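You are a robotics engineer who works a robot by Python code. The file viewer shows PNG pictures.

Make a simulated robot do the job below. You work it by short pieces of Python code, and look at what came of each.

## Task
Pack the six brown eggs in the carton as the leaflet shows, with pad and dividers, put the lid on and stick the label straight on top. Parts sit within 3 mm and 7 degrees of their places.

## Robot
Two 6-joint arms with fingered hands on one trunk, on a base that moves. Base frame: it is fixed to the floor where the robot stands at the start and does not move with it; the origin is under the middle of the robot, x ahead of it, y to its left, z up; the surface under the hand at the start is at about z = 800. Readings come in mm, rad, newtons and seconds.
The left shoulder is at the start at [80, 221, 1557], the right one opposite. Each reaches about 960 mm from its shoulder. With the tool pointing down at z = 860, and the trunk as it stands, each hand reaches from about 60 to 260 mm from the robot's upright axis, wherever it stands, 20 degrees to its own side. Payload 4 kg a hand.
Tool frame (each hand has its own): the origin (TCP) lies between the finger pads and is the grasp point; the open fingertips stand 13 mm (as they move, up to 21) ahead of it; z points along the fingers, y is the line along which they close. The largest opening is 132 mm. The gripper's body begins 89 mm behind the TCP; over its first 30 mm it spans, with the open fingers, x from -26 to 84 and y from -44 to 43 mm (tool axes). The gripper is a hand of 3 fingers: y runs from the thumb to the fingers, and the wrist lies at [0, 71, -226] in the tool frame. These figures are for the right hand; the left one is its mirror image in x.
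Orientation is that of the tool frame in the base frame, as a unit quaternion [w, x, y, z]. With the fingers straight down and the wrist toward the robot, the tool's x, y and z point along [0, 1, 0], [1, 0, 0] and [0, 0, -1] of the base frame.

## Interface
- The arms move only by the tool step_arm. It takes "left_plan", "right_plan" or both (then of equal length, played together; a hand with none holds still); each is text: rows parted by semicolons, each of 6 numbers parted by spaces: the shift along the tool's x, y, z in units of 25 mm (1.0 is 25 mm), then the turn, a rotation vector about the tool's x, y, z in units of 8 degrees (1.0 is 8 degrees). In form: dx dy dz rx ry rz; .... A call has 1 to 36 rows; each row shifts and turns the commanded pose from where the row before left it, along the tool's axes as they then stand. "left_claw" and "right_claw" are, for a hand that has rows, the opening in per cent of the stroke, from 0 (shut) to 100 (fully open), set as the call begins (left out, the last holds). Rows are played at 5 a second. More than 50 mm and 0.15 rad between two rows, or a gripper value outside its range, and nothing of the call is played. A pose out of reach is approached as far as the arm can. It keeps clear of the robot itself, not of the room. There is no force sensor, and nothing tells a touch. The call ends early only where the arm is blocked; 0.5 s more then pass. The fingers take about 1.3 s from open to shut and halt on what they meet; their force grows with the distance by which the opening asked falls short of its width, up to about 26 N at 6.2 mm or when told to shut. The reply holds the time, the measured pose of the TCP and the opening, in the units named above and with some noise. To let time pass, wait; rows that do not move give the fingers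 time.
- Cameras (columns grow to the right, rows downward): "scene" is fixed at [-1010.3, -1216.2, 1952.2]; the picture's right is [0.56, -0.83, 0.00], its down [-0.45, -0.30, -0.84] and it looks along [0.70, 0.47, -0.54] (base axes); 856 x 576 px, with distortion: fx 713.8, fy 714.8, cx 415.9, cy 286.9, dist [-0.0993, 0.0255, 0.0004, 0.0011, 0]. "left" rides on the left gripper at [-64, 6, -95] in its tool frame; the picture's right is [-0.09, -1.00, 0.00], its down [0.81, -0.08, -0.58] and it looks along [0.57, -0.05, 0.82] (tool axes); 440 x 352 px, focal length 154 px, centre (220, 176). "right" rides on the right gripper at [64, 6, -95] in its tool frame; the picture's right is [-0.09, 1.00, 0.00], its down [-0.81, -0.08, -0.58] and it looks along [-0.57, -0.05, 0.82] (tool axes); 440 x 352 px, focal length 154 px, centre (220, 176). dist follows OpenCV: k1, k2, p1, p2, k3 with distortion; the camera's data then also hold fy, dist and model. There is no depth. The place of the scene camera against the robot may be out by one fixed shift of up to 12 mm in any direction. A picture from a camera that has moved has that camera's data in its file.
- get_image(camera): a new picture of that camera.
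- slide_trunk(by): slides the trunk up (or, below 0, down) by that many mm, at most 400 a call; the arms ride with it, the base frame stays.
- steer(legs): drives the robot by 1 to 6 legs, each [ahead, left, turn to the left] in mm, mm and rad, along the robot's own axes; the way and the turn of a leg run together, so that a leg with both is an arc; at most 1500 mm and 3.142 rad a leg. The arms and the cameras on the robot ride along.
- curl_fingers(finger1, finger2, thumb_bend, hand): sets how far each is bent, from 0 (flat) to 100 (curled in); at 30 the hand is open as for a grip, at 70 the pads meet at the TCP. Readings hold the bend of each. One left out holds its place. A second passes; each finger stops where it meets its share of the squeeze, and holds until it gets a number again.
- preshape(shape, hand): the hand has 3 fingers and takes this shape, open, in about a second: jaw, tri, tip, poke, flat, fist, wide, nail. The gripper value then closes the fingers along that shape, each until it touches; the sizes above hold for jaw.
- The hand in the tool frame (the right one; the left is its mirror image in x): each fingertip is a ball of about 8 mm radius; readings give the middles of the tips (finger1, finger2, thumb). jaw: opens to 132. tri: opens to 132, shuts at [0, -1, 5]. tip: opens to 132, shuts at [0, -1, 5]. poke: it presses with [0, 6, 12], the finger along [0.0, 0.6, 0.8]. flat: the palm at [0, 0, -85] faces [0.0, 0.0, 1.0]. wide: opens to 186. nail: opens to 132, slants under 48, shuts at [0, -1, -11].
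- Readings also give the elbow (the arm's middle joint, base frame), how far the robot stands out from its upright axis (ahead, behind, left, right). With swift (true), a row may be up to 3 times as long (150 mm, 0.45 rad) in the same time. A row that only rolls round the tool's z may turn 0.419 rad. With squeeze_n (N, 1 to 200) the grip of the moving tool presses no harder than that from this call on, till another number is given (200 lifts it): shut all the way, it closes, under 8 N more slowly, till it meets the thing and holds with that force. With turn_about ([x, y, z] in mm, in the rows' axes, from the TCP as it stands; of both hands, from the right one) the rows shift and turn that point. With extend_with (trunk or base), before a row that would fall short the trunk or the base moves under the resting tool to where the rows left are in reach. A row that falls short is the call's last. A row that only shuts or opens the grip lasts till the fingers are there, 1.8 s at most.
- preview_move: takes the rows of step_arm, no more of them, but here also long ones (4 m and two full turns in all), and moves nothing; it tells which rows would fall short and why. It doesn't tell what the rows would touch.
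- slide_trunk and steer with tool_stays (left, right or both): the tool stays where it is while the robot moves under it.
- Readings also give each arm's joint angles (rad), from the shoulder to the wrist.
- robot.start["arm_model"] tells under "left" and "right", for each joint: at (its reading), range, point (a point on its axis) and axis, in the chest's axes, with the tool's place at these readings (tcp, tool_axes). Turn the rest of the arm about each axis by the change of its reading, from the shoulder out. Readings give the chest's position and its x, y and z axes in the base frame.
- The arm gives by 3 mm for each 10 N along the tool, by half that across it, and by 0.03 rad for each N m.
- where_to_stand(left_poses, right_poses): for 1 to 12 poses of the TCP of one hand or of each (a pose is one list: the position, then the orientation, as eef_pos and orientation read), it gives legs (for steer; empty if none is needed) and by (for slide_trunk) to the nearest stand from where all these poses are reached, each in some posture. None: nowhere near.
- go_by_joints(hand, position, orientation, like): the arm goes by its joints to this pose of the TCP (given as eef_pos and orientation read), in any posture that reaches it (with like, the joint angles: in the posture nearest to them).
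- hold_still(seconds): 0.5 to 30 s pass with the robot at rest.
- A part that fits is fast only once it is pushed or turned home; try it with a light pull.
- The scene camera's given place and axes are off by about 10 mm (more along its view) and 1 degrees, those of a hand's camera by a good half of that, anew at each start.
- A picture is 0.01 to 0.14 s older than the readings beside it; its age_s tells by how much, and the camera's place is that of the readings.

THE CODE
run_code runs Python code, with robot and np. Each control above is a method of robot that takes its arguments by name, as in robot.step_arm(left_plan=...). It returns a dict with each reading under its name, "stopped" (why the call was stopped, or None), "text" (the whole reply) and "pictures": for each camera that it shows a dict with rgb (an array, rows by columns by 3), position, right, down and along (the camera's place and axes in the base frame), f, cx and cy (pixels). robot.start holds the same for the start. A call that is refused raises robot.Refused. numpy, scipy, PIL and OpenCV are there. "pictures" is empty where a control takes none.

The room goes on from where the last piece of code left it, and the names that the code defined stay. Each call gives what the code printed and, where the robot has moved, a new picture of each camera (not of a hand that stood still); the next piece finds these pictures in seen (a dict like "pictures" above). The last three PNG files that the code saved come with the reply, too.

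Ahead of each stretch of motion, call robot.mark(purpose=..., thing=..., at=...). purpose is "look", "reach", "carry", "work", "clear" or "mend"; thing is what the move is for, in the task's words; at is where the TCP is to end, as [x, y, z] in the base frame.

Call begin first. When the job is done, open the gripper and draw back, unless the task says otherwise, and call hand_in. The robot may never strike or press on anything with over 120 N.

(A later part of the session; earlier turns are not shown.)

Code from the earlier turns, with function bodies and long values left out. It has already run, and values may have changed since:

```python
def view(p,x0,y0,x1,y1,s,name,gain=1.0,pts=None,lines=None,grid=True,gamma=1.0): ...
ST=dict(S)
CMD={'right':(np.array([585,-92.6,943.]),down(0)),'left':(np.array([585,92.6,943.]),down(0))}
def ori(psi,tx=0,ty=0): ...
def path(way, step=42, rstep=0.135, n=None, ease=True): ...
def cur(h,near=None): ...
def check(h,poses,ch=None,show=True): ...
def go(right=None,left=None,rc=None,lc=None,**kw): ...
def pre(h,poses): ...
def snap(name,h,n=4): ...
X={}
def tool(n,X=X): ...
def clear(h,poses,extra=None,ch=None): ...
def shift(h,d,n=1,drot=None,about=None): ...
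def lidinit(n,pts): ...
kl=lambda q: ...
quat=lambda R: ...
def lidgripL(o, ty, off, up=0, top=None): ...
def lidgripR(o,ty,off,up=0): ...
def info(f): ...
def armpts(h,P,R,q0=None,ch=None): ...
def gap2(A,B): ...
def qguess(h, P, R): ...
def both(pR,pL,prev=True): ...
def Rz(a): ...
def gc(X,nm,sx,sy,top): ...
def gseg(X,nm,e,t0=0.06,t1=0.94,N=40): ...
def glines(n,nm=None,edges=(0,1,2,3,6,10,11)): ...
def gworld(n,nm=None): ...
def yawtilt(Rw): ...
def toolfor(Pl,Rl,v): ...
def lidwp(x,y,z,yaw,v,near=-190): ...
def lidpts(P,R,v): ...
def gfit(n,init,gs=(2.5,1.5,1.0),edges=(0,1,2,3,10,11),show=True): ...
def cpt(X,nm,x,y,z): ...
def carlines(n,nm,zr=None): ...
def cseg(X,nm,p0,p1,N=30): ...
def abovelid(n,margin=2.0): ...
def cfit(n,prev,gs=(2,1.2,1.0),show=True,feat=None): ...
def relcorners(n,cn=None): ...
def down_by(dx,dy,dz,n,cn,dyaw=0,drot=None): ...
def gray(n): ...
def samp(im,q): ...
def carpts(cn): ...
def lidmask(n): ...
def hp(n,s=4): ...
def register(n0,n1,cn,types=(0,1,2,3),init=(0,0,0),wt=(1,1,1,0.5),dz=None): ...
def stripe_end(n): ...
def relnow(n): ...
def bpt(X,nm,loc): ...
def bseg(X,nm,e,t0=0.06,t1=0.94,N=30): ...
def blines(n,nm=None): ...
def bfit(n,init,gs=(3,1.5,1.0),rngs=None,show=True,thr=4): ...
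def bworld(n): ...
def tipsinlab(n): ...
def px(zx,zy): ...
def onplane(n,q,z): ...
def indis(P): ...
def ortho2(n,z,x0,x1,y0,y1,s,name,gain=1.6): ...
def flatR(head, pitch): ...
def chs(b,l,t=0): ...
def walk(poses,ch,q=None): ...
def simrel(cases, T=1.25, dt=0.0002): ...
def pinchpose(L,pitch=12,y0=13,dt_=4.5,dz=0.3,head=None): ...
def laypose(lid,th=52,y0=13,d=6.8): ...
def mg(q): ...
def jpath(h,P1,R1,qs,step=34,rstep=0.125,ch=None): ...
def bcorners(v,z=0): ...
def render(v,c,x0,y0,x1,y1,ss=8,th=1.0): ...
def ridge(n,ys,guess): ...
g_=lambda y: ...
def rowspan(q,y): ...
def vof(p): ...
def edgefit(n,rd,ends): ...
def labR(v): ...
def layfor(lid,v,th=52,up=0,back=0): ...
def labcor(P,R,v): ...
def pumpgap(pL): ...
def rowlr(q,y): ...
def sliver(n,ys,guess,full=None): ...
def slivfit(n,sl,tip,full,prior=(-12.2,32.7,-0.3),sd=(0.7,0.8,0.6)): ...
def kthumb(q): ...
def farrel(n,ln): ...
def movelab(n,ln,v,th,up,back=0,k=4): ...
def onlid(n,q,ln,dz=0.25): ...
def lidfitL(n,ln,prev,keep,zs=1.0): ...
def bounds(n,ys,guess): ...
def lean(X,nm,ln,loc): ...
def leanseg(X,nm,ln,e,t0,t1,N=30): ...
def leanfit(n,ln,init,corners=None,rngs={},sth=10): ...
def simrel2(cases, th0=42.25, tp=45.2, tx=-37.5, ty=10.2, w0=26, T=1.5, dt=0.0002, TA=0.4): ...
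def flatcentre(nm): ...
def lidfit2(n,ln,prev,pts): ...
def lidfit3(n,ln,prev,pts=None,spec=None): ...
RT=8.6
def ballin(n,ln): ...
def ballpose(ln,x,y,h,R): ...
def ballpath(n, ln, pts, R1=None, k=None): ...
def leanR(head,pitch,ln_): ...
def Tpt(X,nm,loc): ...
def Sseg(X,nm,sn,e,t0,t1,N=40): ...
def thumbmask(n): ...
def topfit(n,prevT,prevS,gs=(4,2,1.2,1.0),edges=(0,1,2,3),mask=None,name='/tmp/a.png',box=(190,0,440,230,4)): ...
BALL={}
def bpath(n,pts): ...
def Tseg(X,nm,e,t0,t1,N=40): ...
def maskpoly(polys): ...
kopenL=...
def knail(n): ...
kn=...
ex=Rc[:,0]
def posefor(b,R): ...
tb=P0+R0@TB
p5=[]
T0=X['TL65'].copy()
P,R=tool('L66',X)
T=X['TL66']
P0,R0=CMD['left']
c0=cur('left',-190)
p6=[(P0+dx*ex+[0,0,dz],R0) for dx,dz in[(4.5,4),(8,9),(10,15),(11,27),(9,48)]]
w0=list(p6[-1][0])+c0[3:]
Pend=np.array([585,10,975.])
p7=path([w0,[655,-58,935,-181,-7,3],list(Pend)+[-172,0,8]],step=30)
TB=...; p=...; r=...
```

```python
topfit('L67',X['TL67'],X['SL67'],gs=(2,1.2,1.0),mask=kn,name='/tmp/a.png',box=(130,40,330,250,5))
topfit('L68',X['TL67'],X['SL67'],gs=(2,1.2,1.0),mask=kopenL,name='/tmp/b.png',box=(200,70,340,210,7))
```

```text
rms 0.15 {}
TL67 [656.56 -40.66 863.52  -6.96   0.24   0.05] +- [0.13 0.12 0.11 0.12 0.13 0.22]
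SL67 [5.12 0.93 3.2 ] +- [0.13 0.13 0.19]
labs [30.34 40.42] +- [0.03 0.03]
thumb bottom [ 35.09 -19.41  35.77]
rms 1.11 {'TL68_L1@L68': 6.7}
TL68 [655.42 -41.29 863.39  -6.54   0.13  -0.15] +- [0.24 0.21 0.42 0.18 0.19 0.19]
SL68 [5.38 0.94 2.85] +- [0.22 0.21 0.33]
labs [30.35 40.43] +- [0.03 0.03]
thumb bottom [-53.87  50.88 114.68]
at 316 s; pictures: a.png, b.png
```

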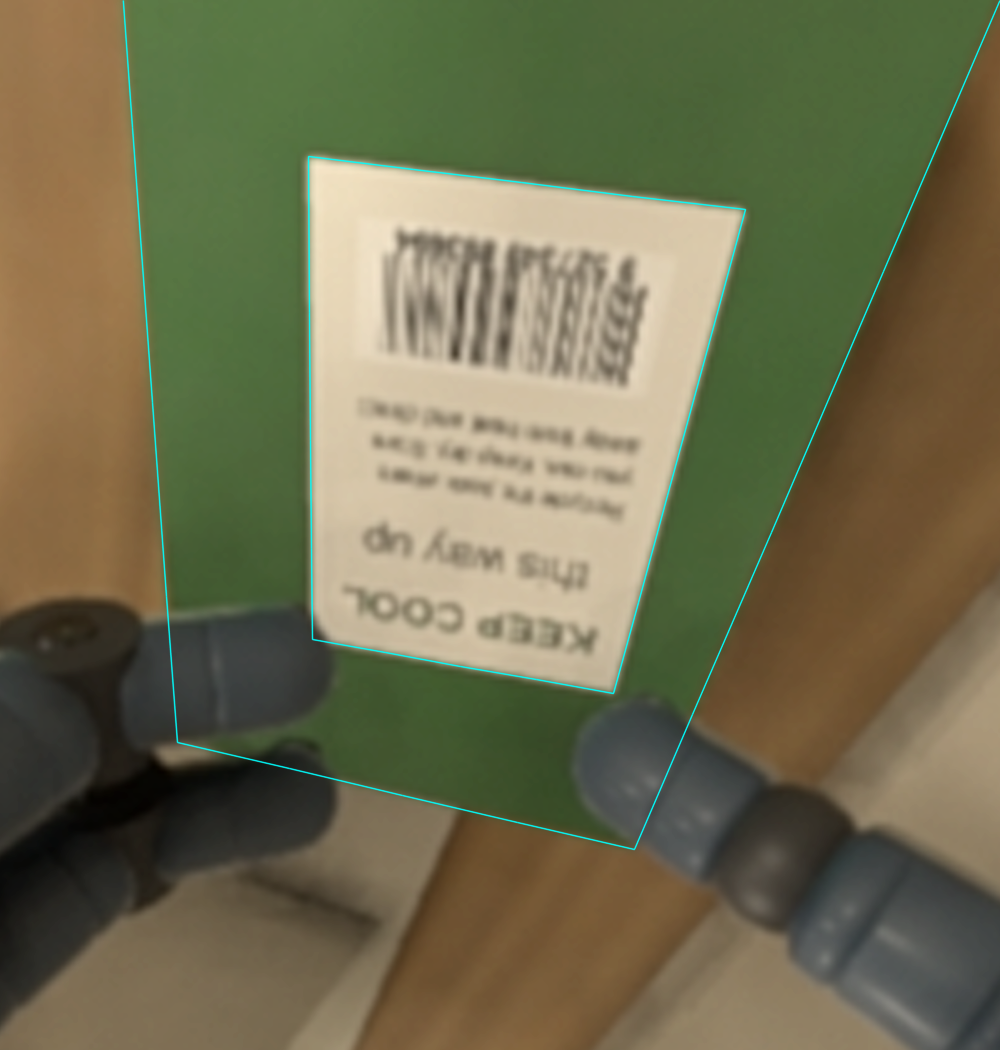

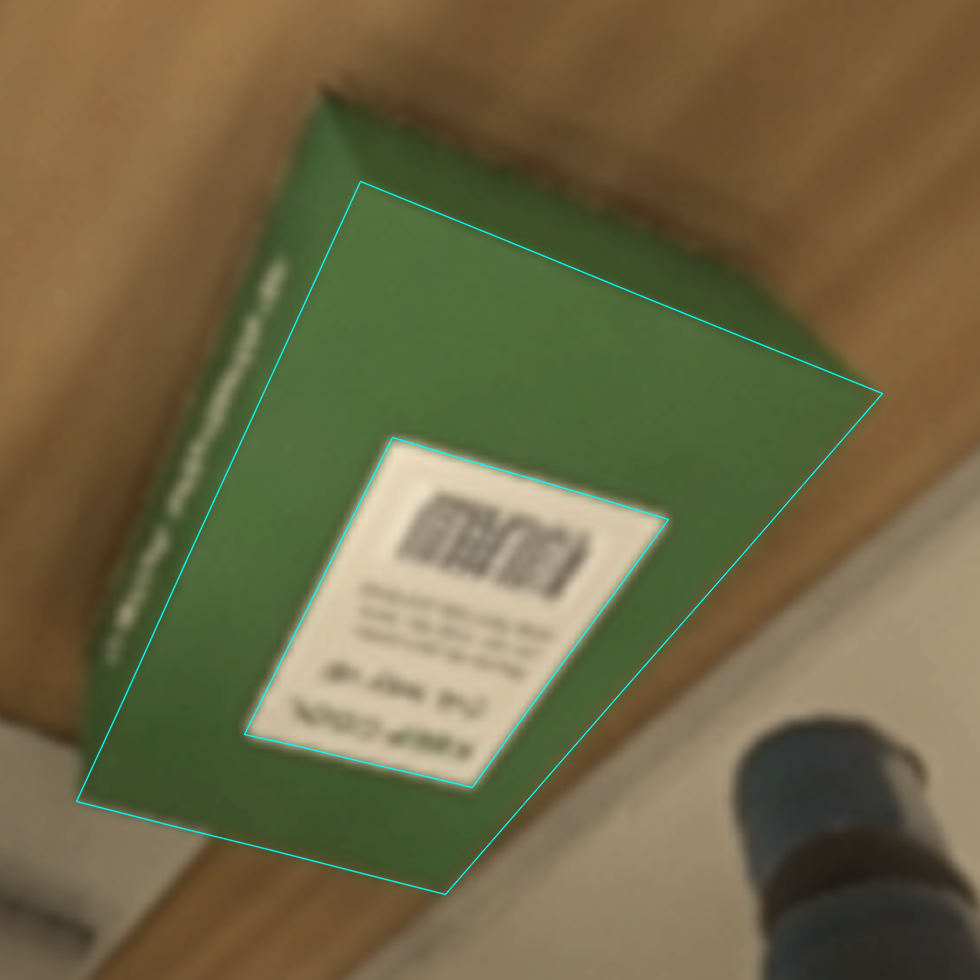

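```python
T=X['TL67'].copy(); Rc=Rz(T[3]); ex=Rc[:,0]; ey=Rc[:,1]
TB=np.array([0,-22.9,-12.3])
c0=cur('left',-190)
R1=ori(-184.5,-8,0)
Th=np.array([T[0],T[1],864.3])
Pa=Th+Rc@np.array([41.5,-20.5,18.5])-R1@TB
p8=path([c0,[645,-48,925,-181,-6,2],list(Pa+[-1,0,14])+[-184.5,-8,0],list(Pa)+[-184.5,-8,0]],step=24)
print(len(p8),Pa); check('left',p8); clear('left',p8); print([round(P[2]) for P,R in p8])
robot.mark(purpose='mend',thing='label',at=[round(float(v),1) for v in Pa])
r=go(left=p8,lc=24)
print({k:v for k,v in ST.items() if k in('left_eef_pos','left_bend','left_fingertips','left_shape','left_gripper_width')})
p=snap('L69','left')
topfit('L69',X['TL67'],X['SL67'],gs=(4,2,1.2,1.0),mask=kn,box=(100,0,340,240,4))
```

```text
8 [670.96 -64.12 873.81]
left 8 0.40/6 0.38/6 0.36/6 0.34/6 0.32/6 0.30/6 0.31/6 0.31/6 [-0.21  0.71  0.    0.85 -0.23 -1.05 -2.69]
leaflet gap [126, 106, 89, 78, 72, 61, 50, 46] wall gap 28.0
[971, 961, 949, 935, 920, 904, 882, 874]
left t 317.8 meas [669.9 -64.1 871.5] [175.29  -7.95   0.  ] | meas-cmd [-1.06  0.02 -2.31] [-0.01 -0.05 -0.21] | w 32.4 bend [66.0, 66.0, 48.0] q [-0.213, 0.695, 0.0, 0.881, -0.232, -1.061, -2.691] chest [-46.2, 21.7, 1406.2] stopped None
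{'left_eef_pos': [669.9, -64.1, 871.5], 'left_gripper_width': 32.4, 'left_shape': 'nail', 'left_bend': [66.0, 66.0, 48.0], 'left_fingertips': [[-11.8, 23.2, -12.3], [11.8, 22.8, -10.2], [1.0, -24.0, -12.9]]}
rms 0.14 {}
TL69 [656.   -41.02 863.54  -6.95   0.16   0.04] +- [0.12 0.33 0.09 0.12 0.12 0.21]
SL69 [5.04 0.83 3.19] +- [0.13 0.32 0.18]
labs [30.33 40.42] +- [0.03 0.03]
thumb bottom [ 41.33 -20.99   9.11]
at 318 s; pictures: scene, left, a.png
```

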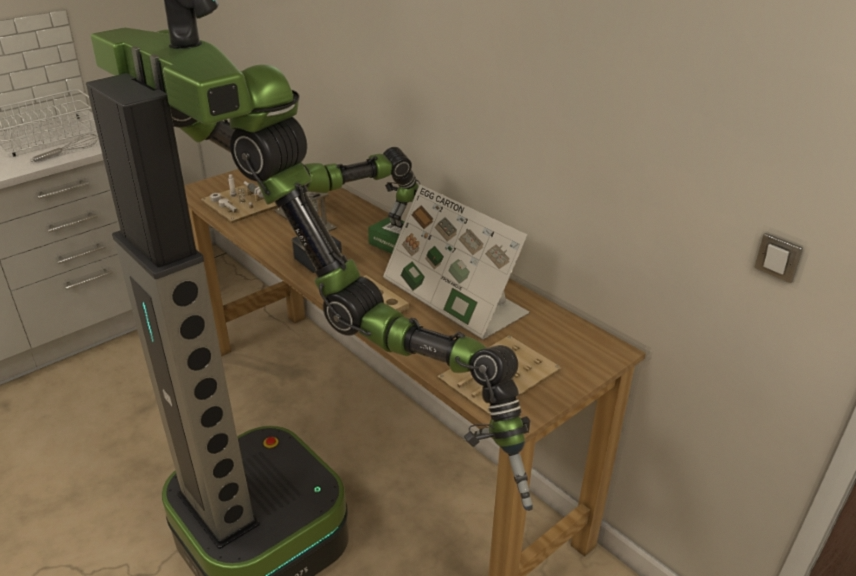

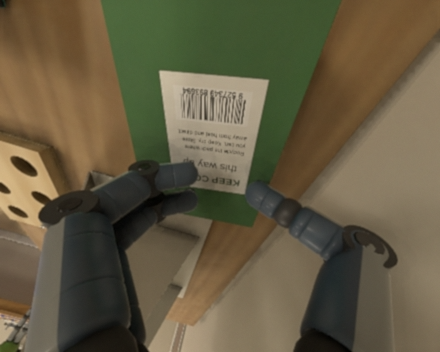

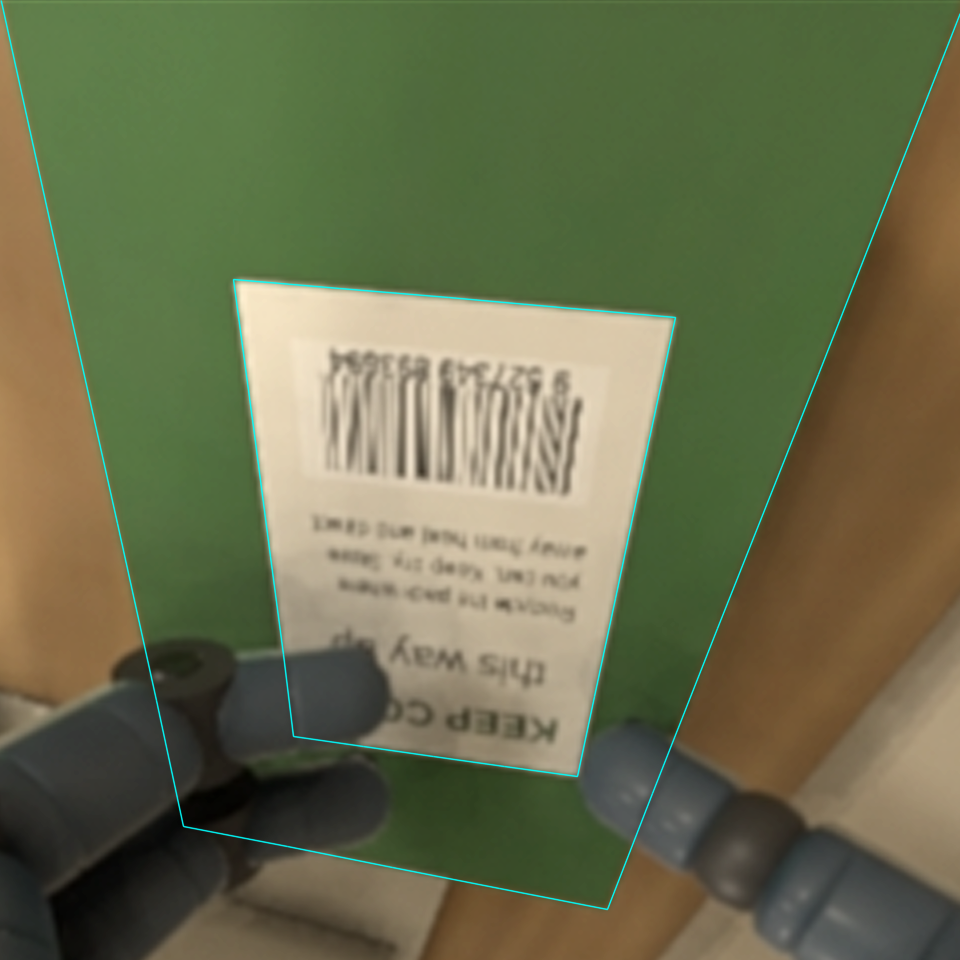

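```python
P0,R0=CMD['left']
p9=[(P0+[0,0,-dz]-dx*ex,R0) for dz,dx in[(5,0),(8,0),(9.2,1),(9.2,3),(9.2,5),(9.2,6.5),(9.2,8)]]
robot.mark(purpose='mend',thing='label',at=[round(float(v),1) for v in p9[-1][0]])
r=go(left=p9)
print({k:v for k,v in ST.items() if k in('left_eef_pos','left_bend','left_fingertips','left_shape','left_gripper_width')})
p=snap('L70','left')
TB=np.array([0,-24,-12.3])
topfit('L70',X['TL69'],X['SL69']-[1,0,0.5],gs=(5,3,2,1.2,1.0),mask=kn,box=(100,0,340,240,4))
view(p,210,140,310,230,10,'/tmp/b.png',gain=1.6,grid=False)
```

```text
left t 319.6 meas [663.1 -63.8 867. ] [175.29  -7.47  -0.02] | meas-cmd [ 0.08 -0.65  2.39] [-0.03 -0.53 -0.21] | w 32.0 bend [65.0, 65.0, 48.0] q [-0.216, 0.668, 0.0, 0.909, -0.236, -1.058, -2.686] chest [-46.3, 21.7, 1406.2] stopped None
{'left_eef_pos': [663.1, -63.8, 867.0], 'left_gripper_width': 32.0, 'left_shape': 'nail', 'left_bend': [65.0, 65.0, 48.0], 'left_fingertips': [[-12.1, 23.2, -10.3], [12.2, 23.8, -11.6], [0.1, -24.4, -11.3]]}
rms 0.17 {}
TL70 [654.91 -40.89 864.36  -6.91   0.23   0.03] +- [0.13 0.33 0.08 0.12 0.11 0.21]
SL70 [4.3  0.72 2.66] +- [0.12 0.31 0.17]
labs [30.33 40.42] +- [0.03 0.03]
thumb bottom [ 36.81 -21.06   2.99]
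at 320 s; pictures: scene, left, a.png, b.png
```

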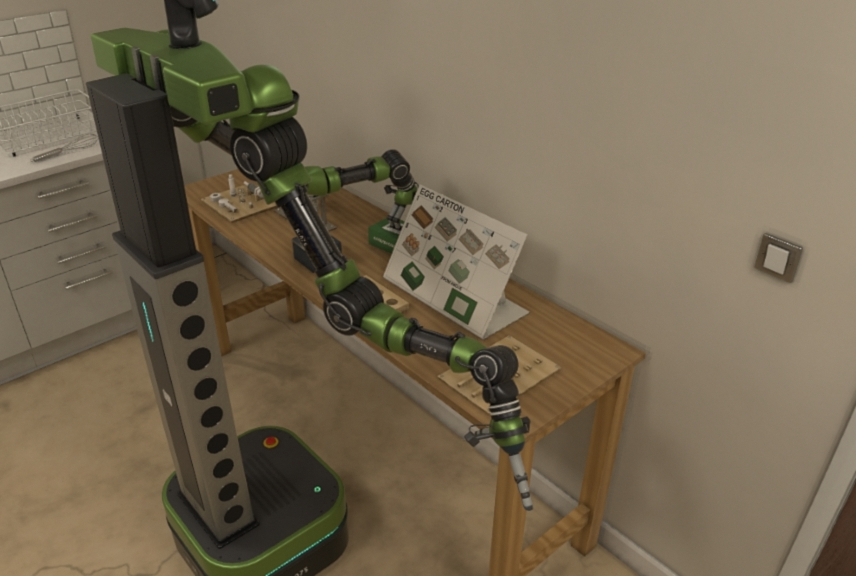

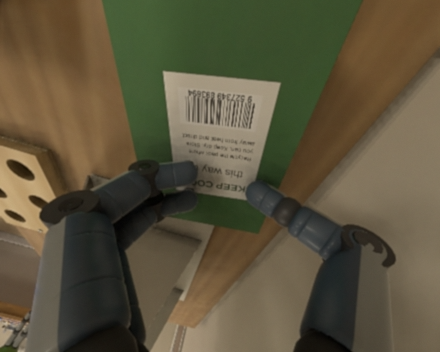

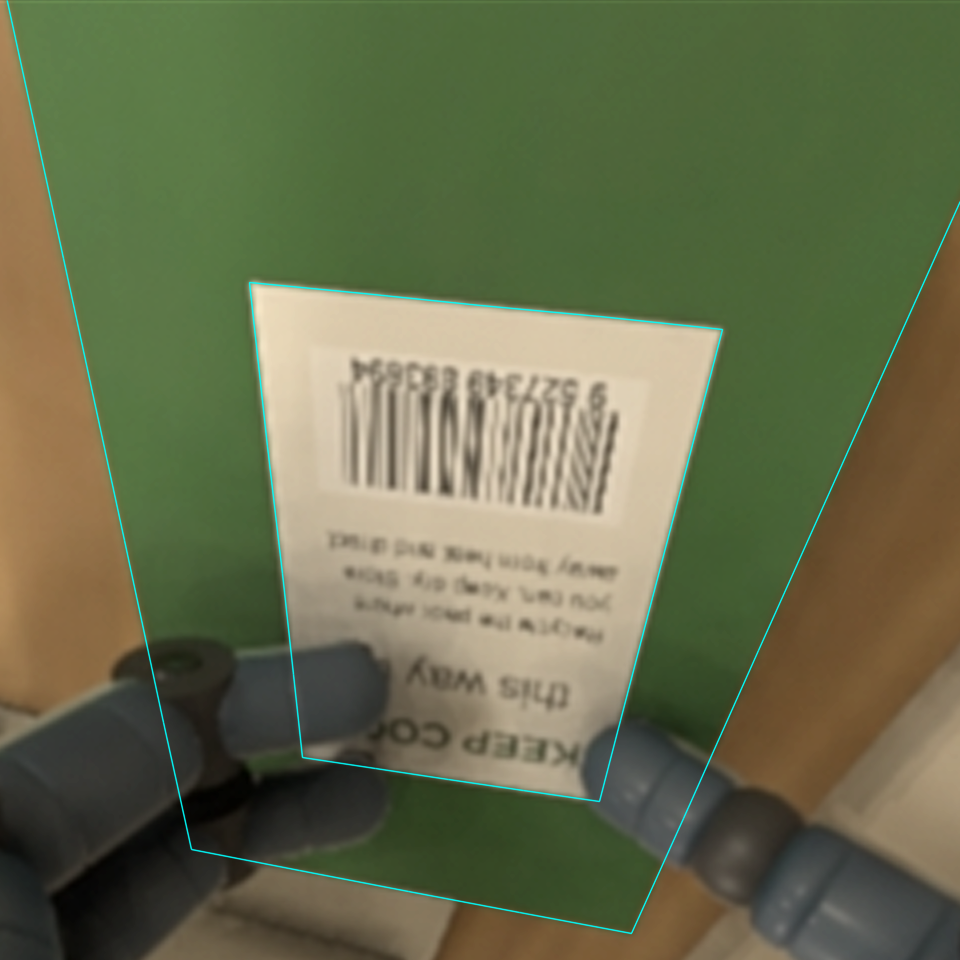

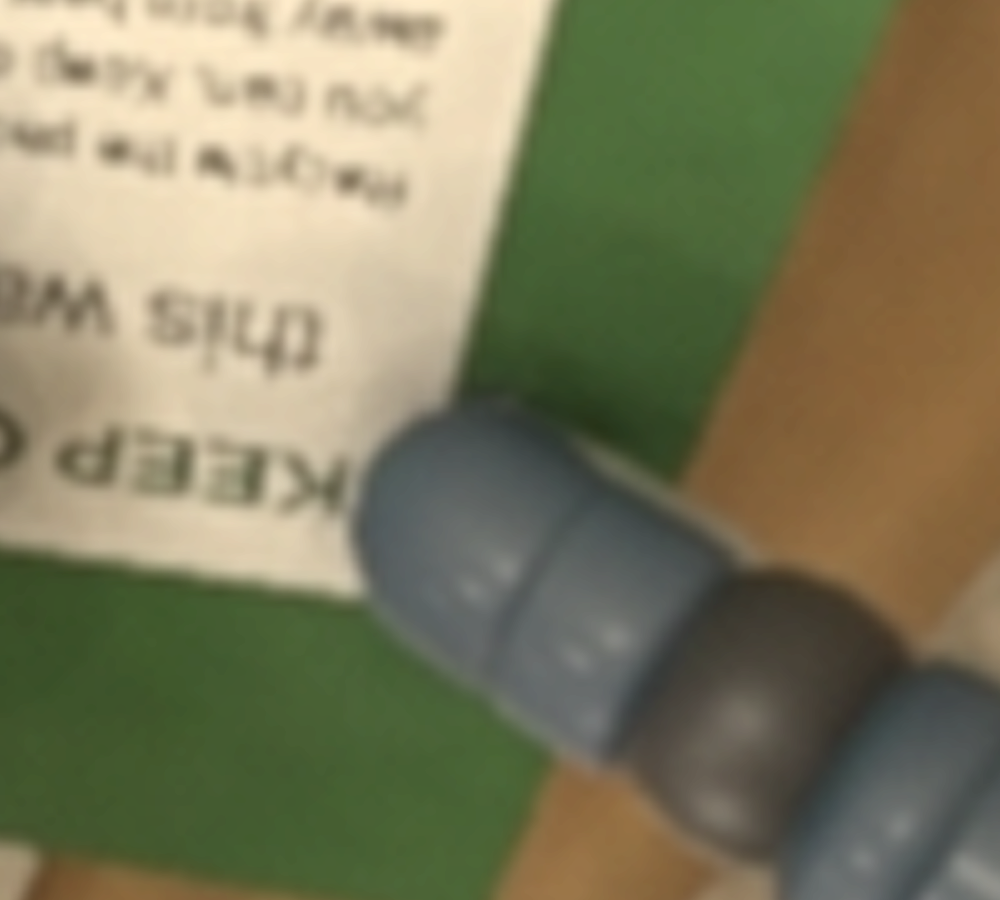

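```python
d=-5.0*ex
robot.mark(purpose='mend',thing='label',at=[round(float(v),1) for v in CMD['left'][0]+d])
r=go(left=shift('left',d,4))
print({k:v for k,v in ST.items() if k in('left_eef_pos','left_bend','left_fingertips','left_shape','left_gripper_width')})
p=snap('L71','left')
topfit('L71',X['TL70'],X['SL70']-[3,0,2],gs=(5,3,2,1.2,1.0),mask=kn,box=(100,0,340,240,4))
```

```text
left t 320.7 meas [656.7 -62.7 866.1] [175.29  -7.47  -0.02] | meas-cmd [-1.35 -0.15  1.49] [-0.03 -0.53 -0.21] | w 31.4 bend [65.0, 65.0, 48.0] q [-0.22, 0.644, 0.0, 0.953, -0.236, -1.077, -2.688] chest [-46.5, 21.7, 1406.3] stopped None
{'left_eef_pos': [656.7, -62.7, 866.1], 'left_gripper_width': 31.4, 'left_shape': 'nail', 'left_bend': [65.0, 65.0, 48.0], 'left_fingertips': [[-12.1, 23.2, -10.3], [12.2, 23.8, -11.6], [0.1, -24.4, -11.3]]}
rms 0.14 {}
TL71 [654.79 -40.74 864.29  -6.87   0.2   -0.02] +- [0.13 0.33 0.08 0.12 0.11 0.21]
SL71 [-1.5   0.82  0.  ] +- [0.13 0.32 0.18]
labs [30.32 40.42] +- [0.03 0.03]
thumb bottom [ 30.4  -20.49   3.22]
at 321 s; pictures: scene, left, a.png
```

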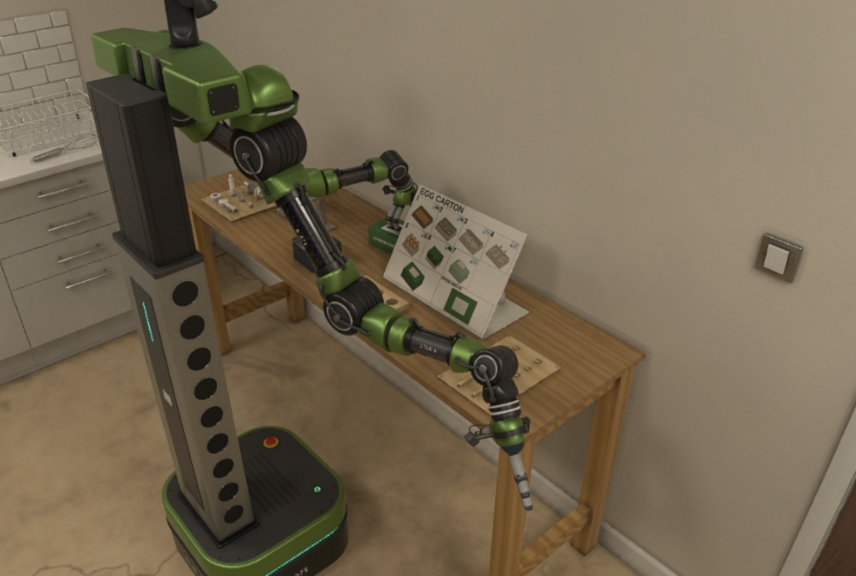

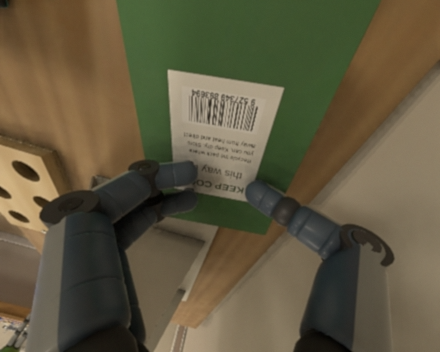

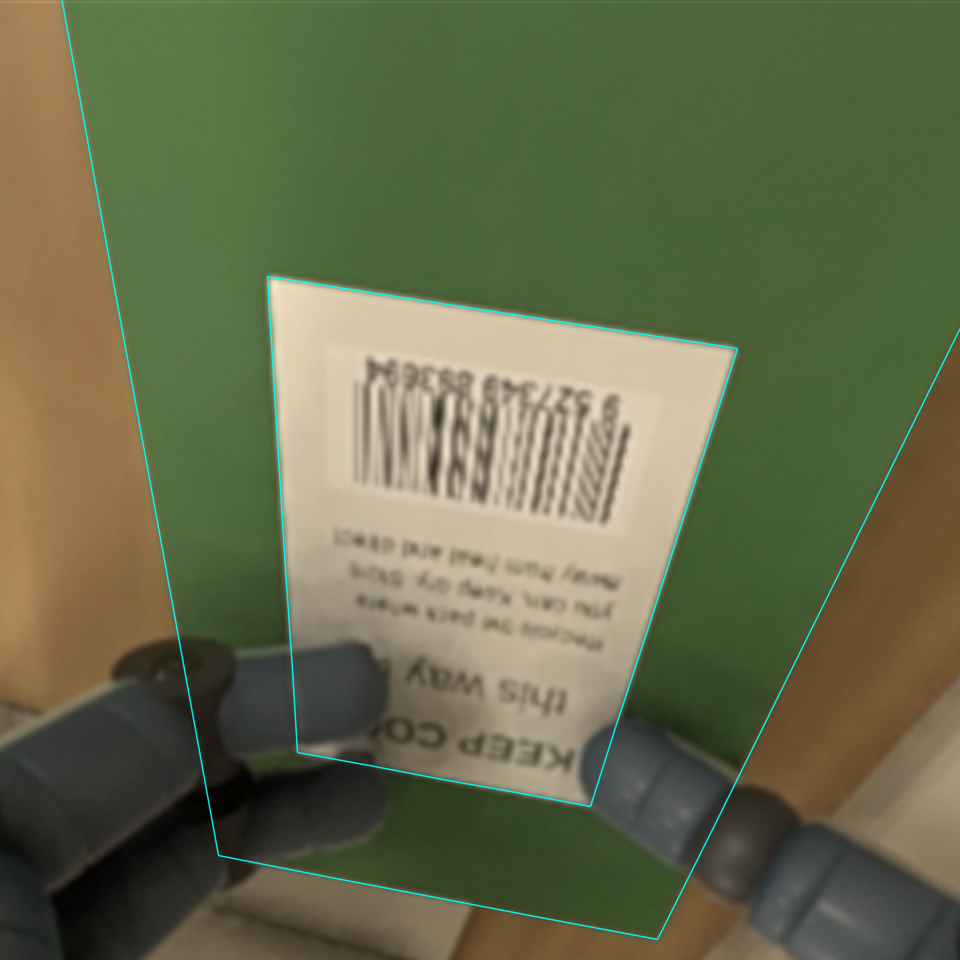

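```python
P0,R0=CMD['left']; c0=cur('left',-190)
T=X['TL71']; Rc=Rz(T[3]); ex=Rc[:,0]; ey=Rc[:,1]
p10=[(P0+dx*ex+dy*ey+[0,0,dz],R0) for dx,dy,dz in[(3,0,0.5),(5,0,4),(4,1,12),(-6,8,16),(-20,16,15),(-28,20,12),(-30,21,10)]]
check('left',p10); clear('left',p10)
robot.mark(purpose='reach',thing='label',at=[round(float(v),1) for v in p10[-1][0]])
r=go(left=p10)
p=snap('L72','left')
TB=np.array([0,-23.5,-12.3])
topfit('L72',X['TL71'],X['SL71'],gs=(4,2,1.2,1.0),mask=kn,box=(100,0,380,280,4))
P,R=tool('L72',X); T=X['TL72']; print(((P+p['tips']@R.T-T[:3])@Rz(T[3])).round(1))
```

```text
left 7 0.32/6 0.31/6 0.31/6 0.29/6 0.27/6 0.27/6 0.27/6 [-0.2   0.53  0.    1.16 -0.21 -1.18 -2.73]
leaflet gap [43, 44, 48, 57, 66, 70, 71] wall gap 36.0
left t 322.5 meas [630.2 -37.6 874.4] [175.29  -7.95   0.  ] | meas-cmd [-0.58  0.51 -0.21] [-0.01 -0.05 -0.21] | w 30.6 bend [65.0, 65.0, 48.0] q [-0.201, 0.518, 0.0, 1.187, -0.213, -1.183, -2.735] chest [-46.4, 21.7, 1406.2] stopped None
rms 0.16 {}
TL72 [655.79 -40.96 863.59  -6.79   0.21   0.08] +- [0.12 0.06 0.09 0.08 0.1  0.17]
SL72 [-1.98  1.11 -0.26] +- [0.13 0.1  0.17]
labs [30.34 40.43] +- [0.03 0.03]
thumb bottom [-1.17  1.52 10.71]
[[-48.1  11.9  23.8]
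 [-47.6 -12.4  25.2]
 [  0.7   1.8  18.2]]
at 323 s; pictures: scene, left, a.png
```

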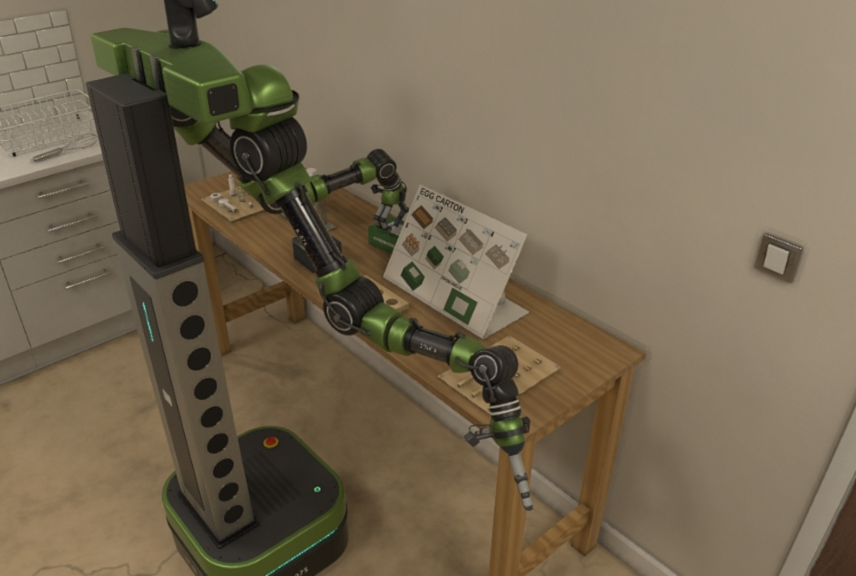

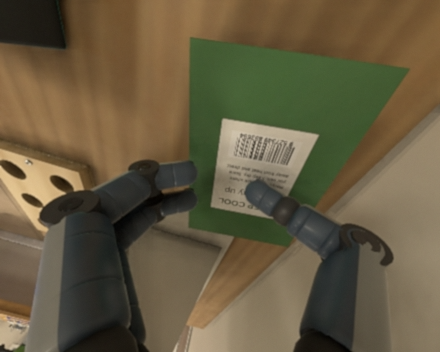

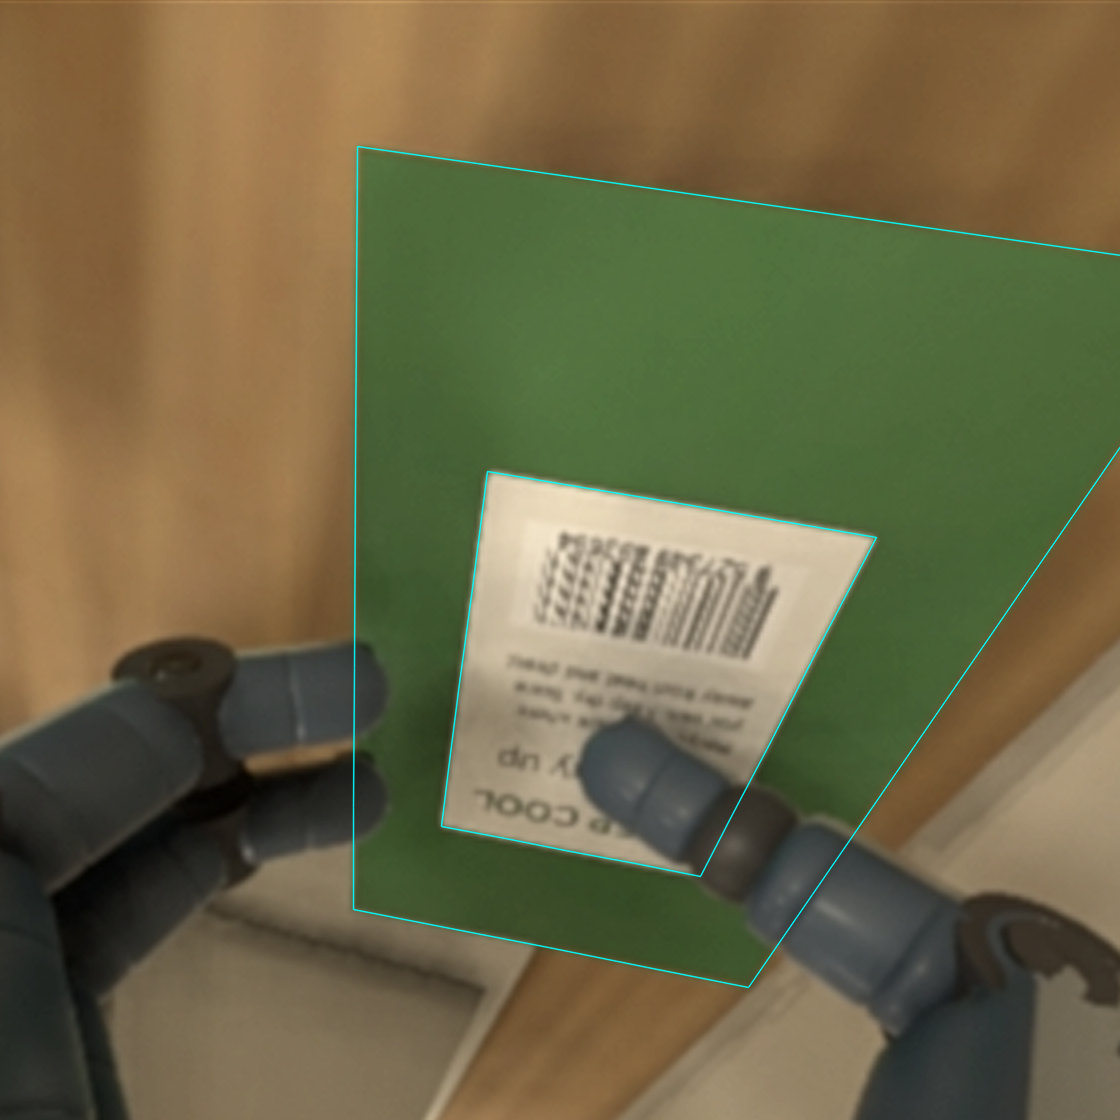

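```python
P0,R0=CMD['left']; c0=cur('left',-190)
T=X['TL72']; Rc=Rz(T[3]); ex=Rc[:,0]; ey=Rc[:,1]
FB=np.array([0,23.5,-11.3])
def fpos(n):
    P,R=tool(n,X); T=X['T'+n]; return ((P+(FB+np.array([[-12,0,0],[12,0,0]]))@R.T-T[:3])@Rz(T[3]))
f0=fpos('L72').mean(0); print(fpos('L72').round(1))
def poseF(b,R): return P0+R0@FB+Rc@(np.array(b,float)-f0)-R@FB
p11=[]
for b,psi,tx in[((-45.5,0.3,22.5),-185,-4),((-42.5,0.6,19.5),-185.8,1),((-40,1,16),-186.5,5),((-38.8,1,12.5),-186.7,7),((-38.5,1,10),-186.7,7),((-38,1,8.7),-186.7,7),((-36.5,1,8.7),-186.7,7)]:
    R=ori(psi,tx,0); P=poseF(b,R); p11.append((P,R))
    print((((P+R@TB)-(P0+R0@TB))@Rc+BALL['L72']+[0,0,RT]).round(1),end=' ')
check('left',p11); clear('left',p11)
robot.mark(purpose='work',thing='label',at=[round(float(v),1) for v in p11[-1][0]])
r=go(left=p11)
p=snap('L73','left')
topfit('L73',X['TL72'],X['SL72'],gs=(4,2,1.2,1.0),mask=kn,box=(100,0,380,280,4))
print(fpos('L73').round(1),p['tips'])
```

```text
[[-48.2  11.8  24.8]
 [-47.4 -12.2  24.8]]
[ 1.4  1.6 20.2] [ 4.4  1.3 21.3] [ 6.7  1.1 21.1] [ 7.7  0.9 19.2] [ 8.   0.9 16.7] [ 8.5  0.9 15.4] [10.   0.9 15.4] left 7 0.28/6 0.29/6 0.30/6 0.31/6 0.32/6 0.32/6 0.32/6 [-0.22  0.4   0.    1.29 -0.33 -0.93 -2.68]
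leaflet gap [73, 73, 74, 74, 73, 73, 73] wall gap 71.0
left t 324.3 meas [643.  -38.8 865.2] [173.5    6.82  -0.06] | meas-cmd [-2.03  0.62  0.62] [0.08 0.18 0.21] | w 30.8 bend [65.0, 65.0, 48.0] q [-0.227, 0.391, 0.0, 1.307, -0.333, -0.942, -2.677] chest [-47.7, 22.1, 1407.3] stopped None
rms 0.17 {}
TL73 [655.65 -40.83 864.79  -6.81   0.21  -0.01] +- [0.1  0.05 0.09 0.07 0.1  0.16]
SL73 [-1.77  1.07 -0.2 ] +- [0.15 0.1  0.2 ]
labs [30.33 40.43] +- [0.03 0.03]
thumb bottom [9.19 0.79 6.78]
[[-37.4  12.5   8.8]
 [-37.3 -11.5   8.8]] [[-12.1  23.2 -10.3]
 [ 12.2  23.8 -11.6]
 [ -0.3 -25.5 -11.5]]
at 324 s; pictures: scene, left, a.png
```

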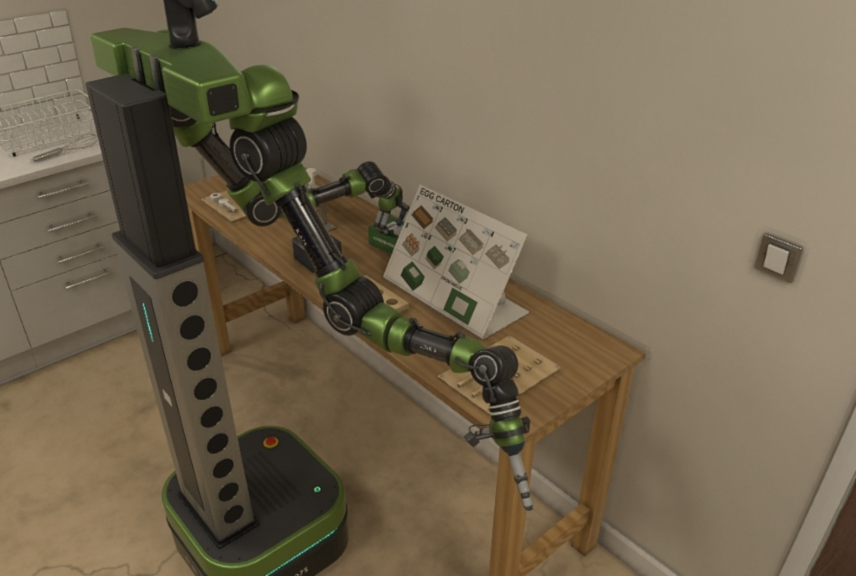

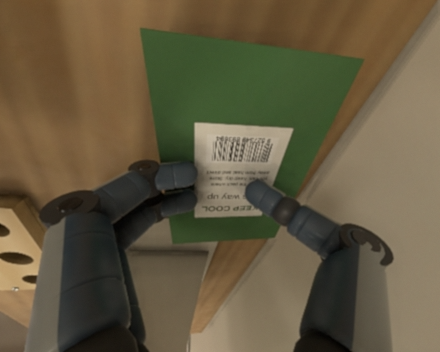

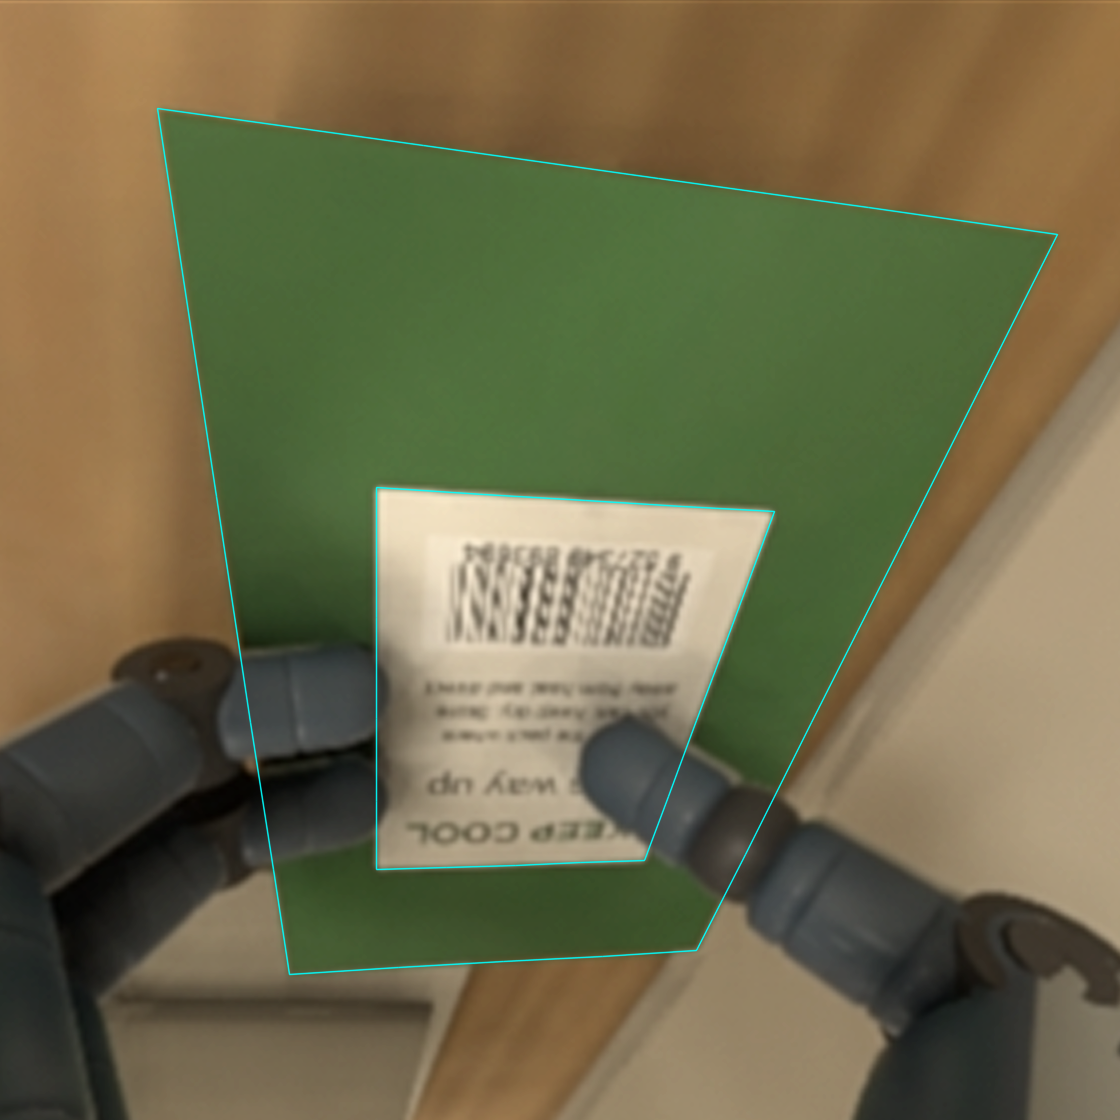

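```python
P0,R0=CMD['left']
p12=[(P0+dx*ex+[0,0,-dz],R0) for dx,dz in[(0.5,1.0),(1.7,1.0),(2.8,1.0)]]
robot.mark(purpose='work',thing='label',at=[round(float(v),1) for v in p12[-1][0]])
r=go(left=p12)
p=snap('L74','left')
topfit('L74',X['TL73'],X['SL73'],gs=(4,2,1.2,1.0),mask=kn,box=(100,0,380,280,4))
print(fpos('L74').round(1),p['tips'])
view(p,150,140,230,230,10,'/tmp/b.png',gain=1.8,grid=False)
```

```text
left t 325.2 meas [647.1 -39.9 864.8] [173.5    6.82  -0.06] | meas-cmd [-0.71 -0.15  1.22] [0.08 0.18 0.21] | w 30.7 bend [65.0, 65.0, 48.0] q [-0.225, 0.401, 0.0, 1.292, -0.332, -0.937, -2.679] chest [-47.7, 22.2, 1407.3] stopped None
rms 0.44 {'TL74_S1@L74': 2.0}
TL74 [656.93 -41.18 864.22  -6.8    0.16  -0.1 ] +- [0.11 0.05 0.09 0.07 0.09 0.17]
SL74 [-5.53  1.08  0.  ] +- [0.2  0.1  0.24]
labs [30.34 40.43] +- [0.03 0.03]
thumb bottom [12.54  0.43  6.63]
[[-34.1  12.2   8.7]
 [-34.  -11.8   8.7]] [[-12.1  23.2 -10.3]
 [ 12.2  23.8 -11.6]
 [ -0.3 -25.5 -11.5]]
at 325 s; pictures: scene, left, a.png, b.png
```

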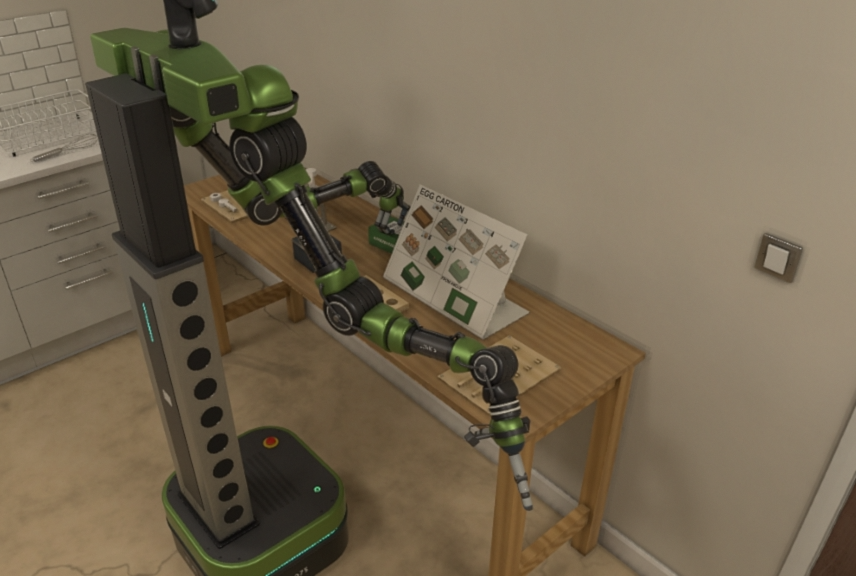

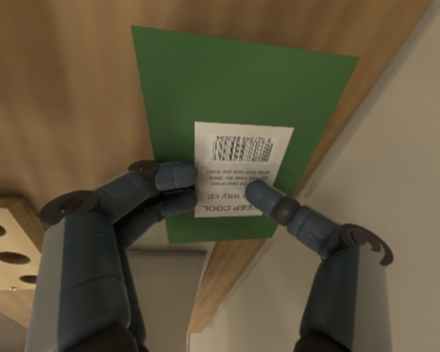

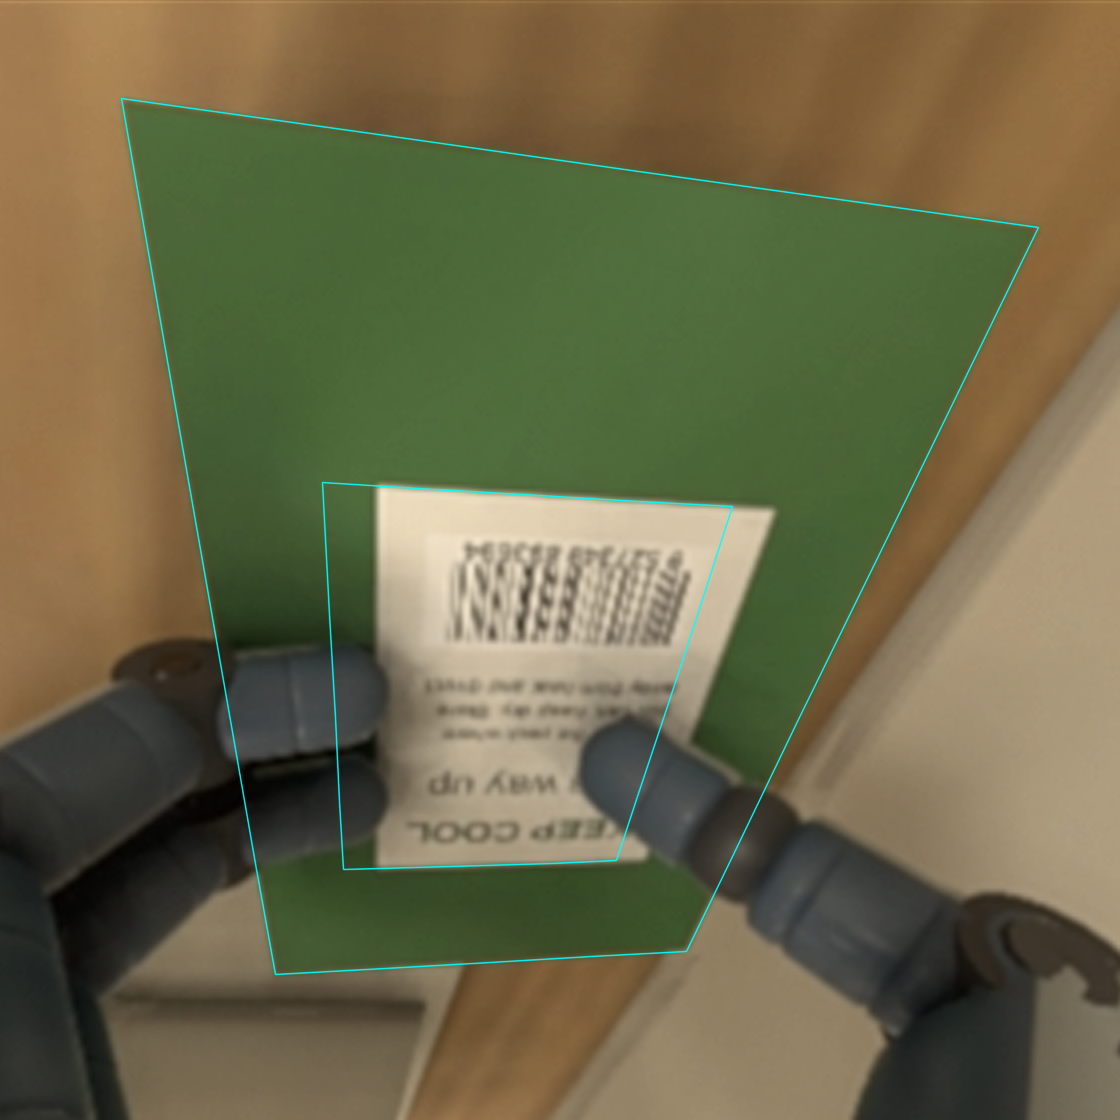

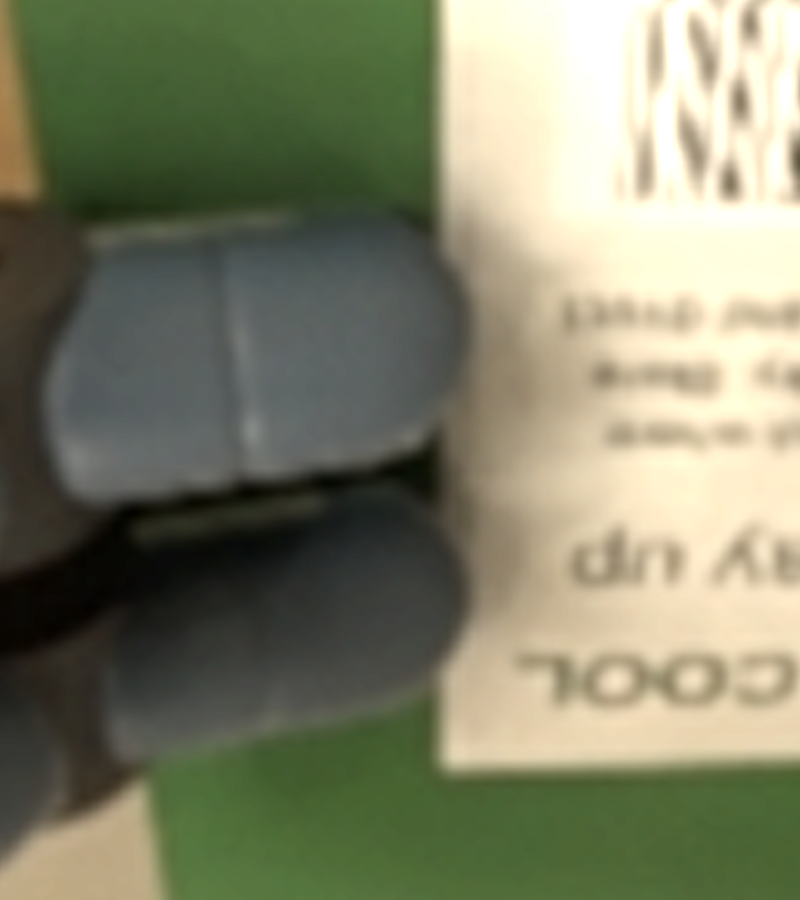

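```python
topfit('L74',X['TL74'],np.array([1.5,1.1,-0.2]),gs=(2,1.2,1.0),mask=kn,box=(100,0,380,280,4))
print([ (n,X['S'+n].round(2)) for n in('L71','L72','L73','L74')])
```

```text
rms 0.16 {}
TL74 [656.97 -41.19 864.22  -6.8    0.18  -0.01] +- [0.11 0.05 0.09 0.07 0.09 0.16]
SL74 [ 1.55  1.06 -0.25] +- [0.15 0.1  0.2 ]
labs [30.33 40.43] +- [0.03 0.03]
thumb bottom [12.47  0.44  6.65]
[('L71', array([-1.5 ,  0.82,  0.  ])), ('L72', array([-1.98,  1.11, -0.26])), ('L73', array([-1.77,  1.07, -0.2 ])), ('L74', array([ 1.55,  1.06, -0.25]))]
at 325 s; pictures: a.png
```

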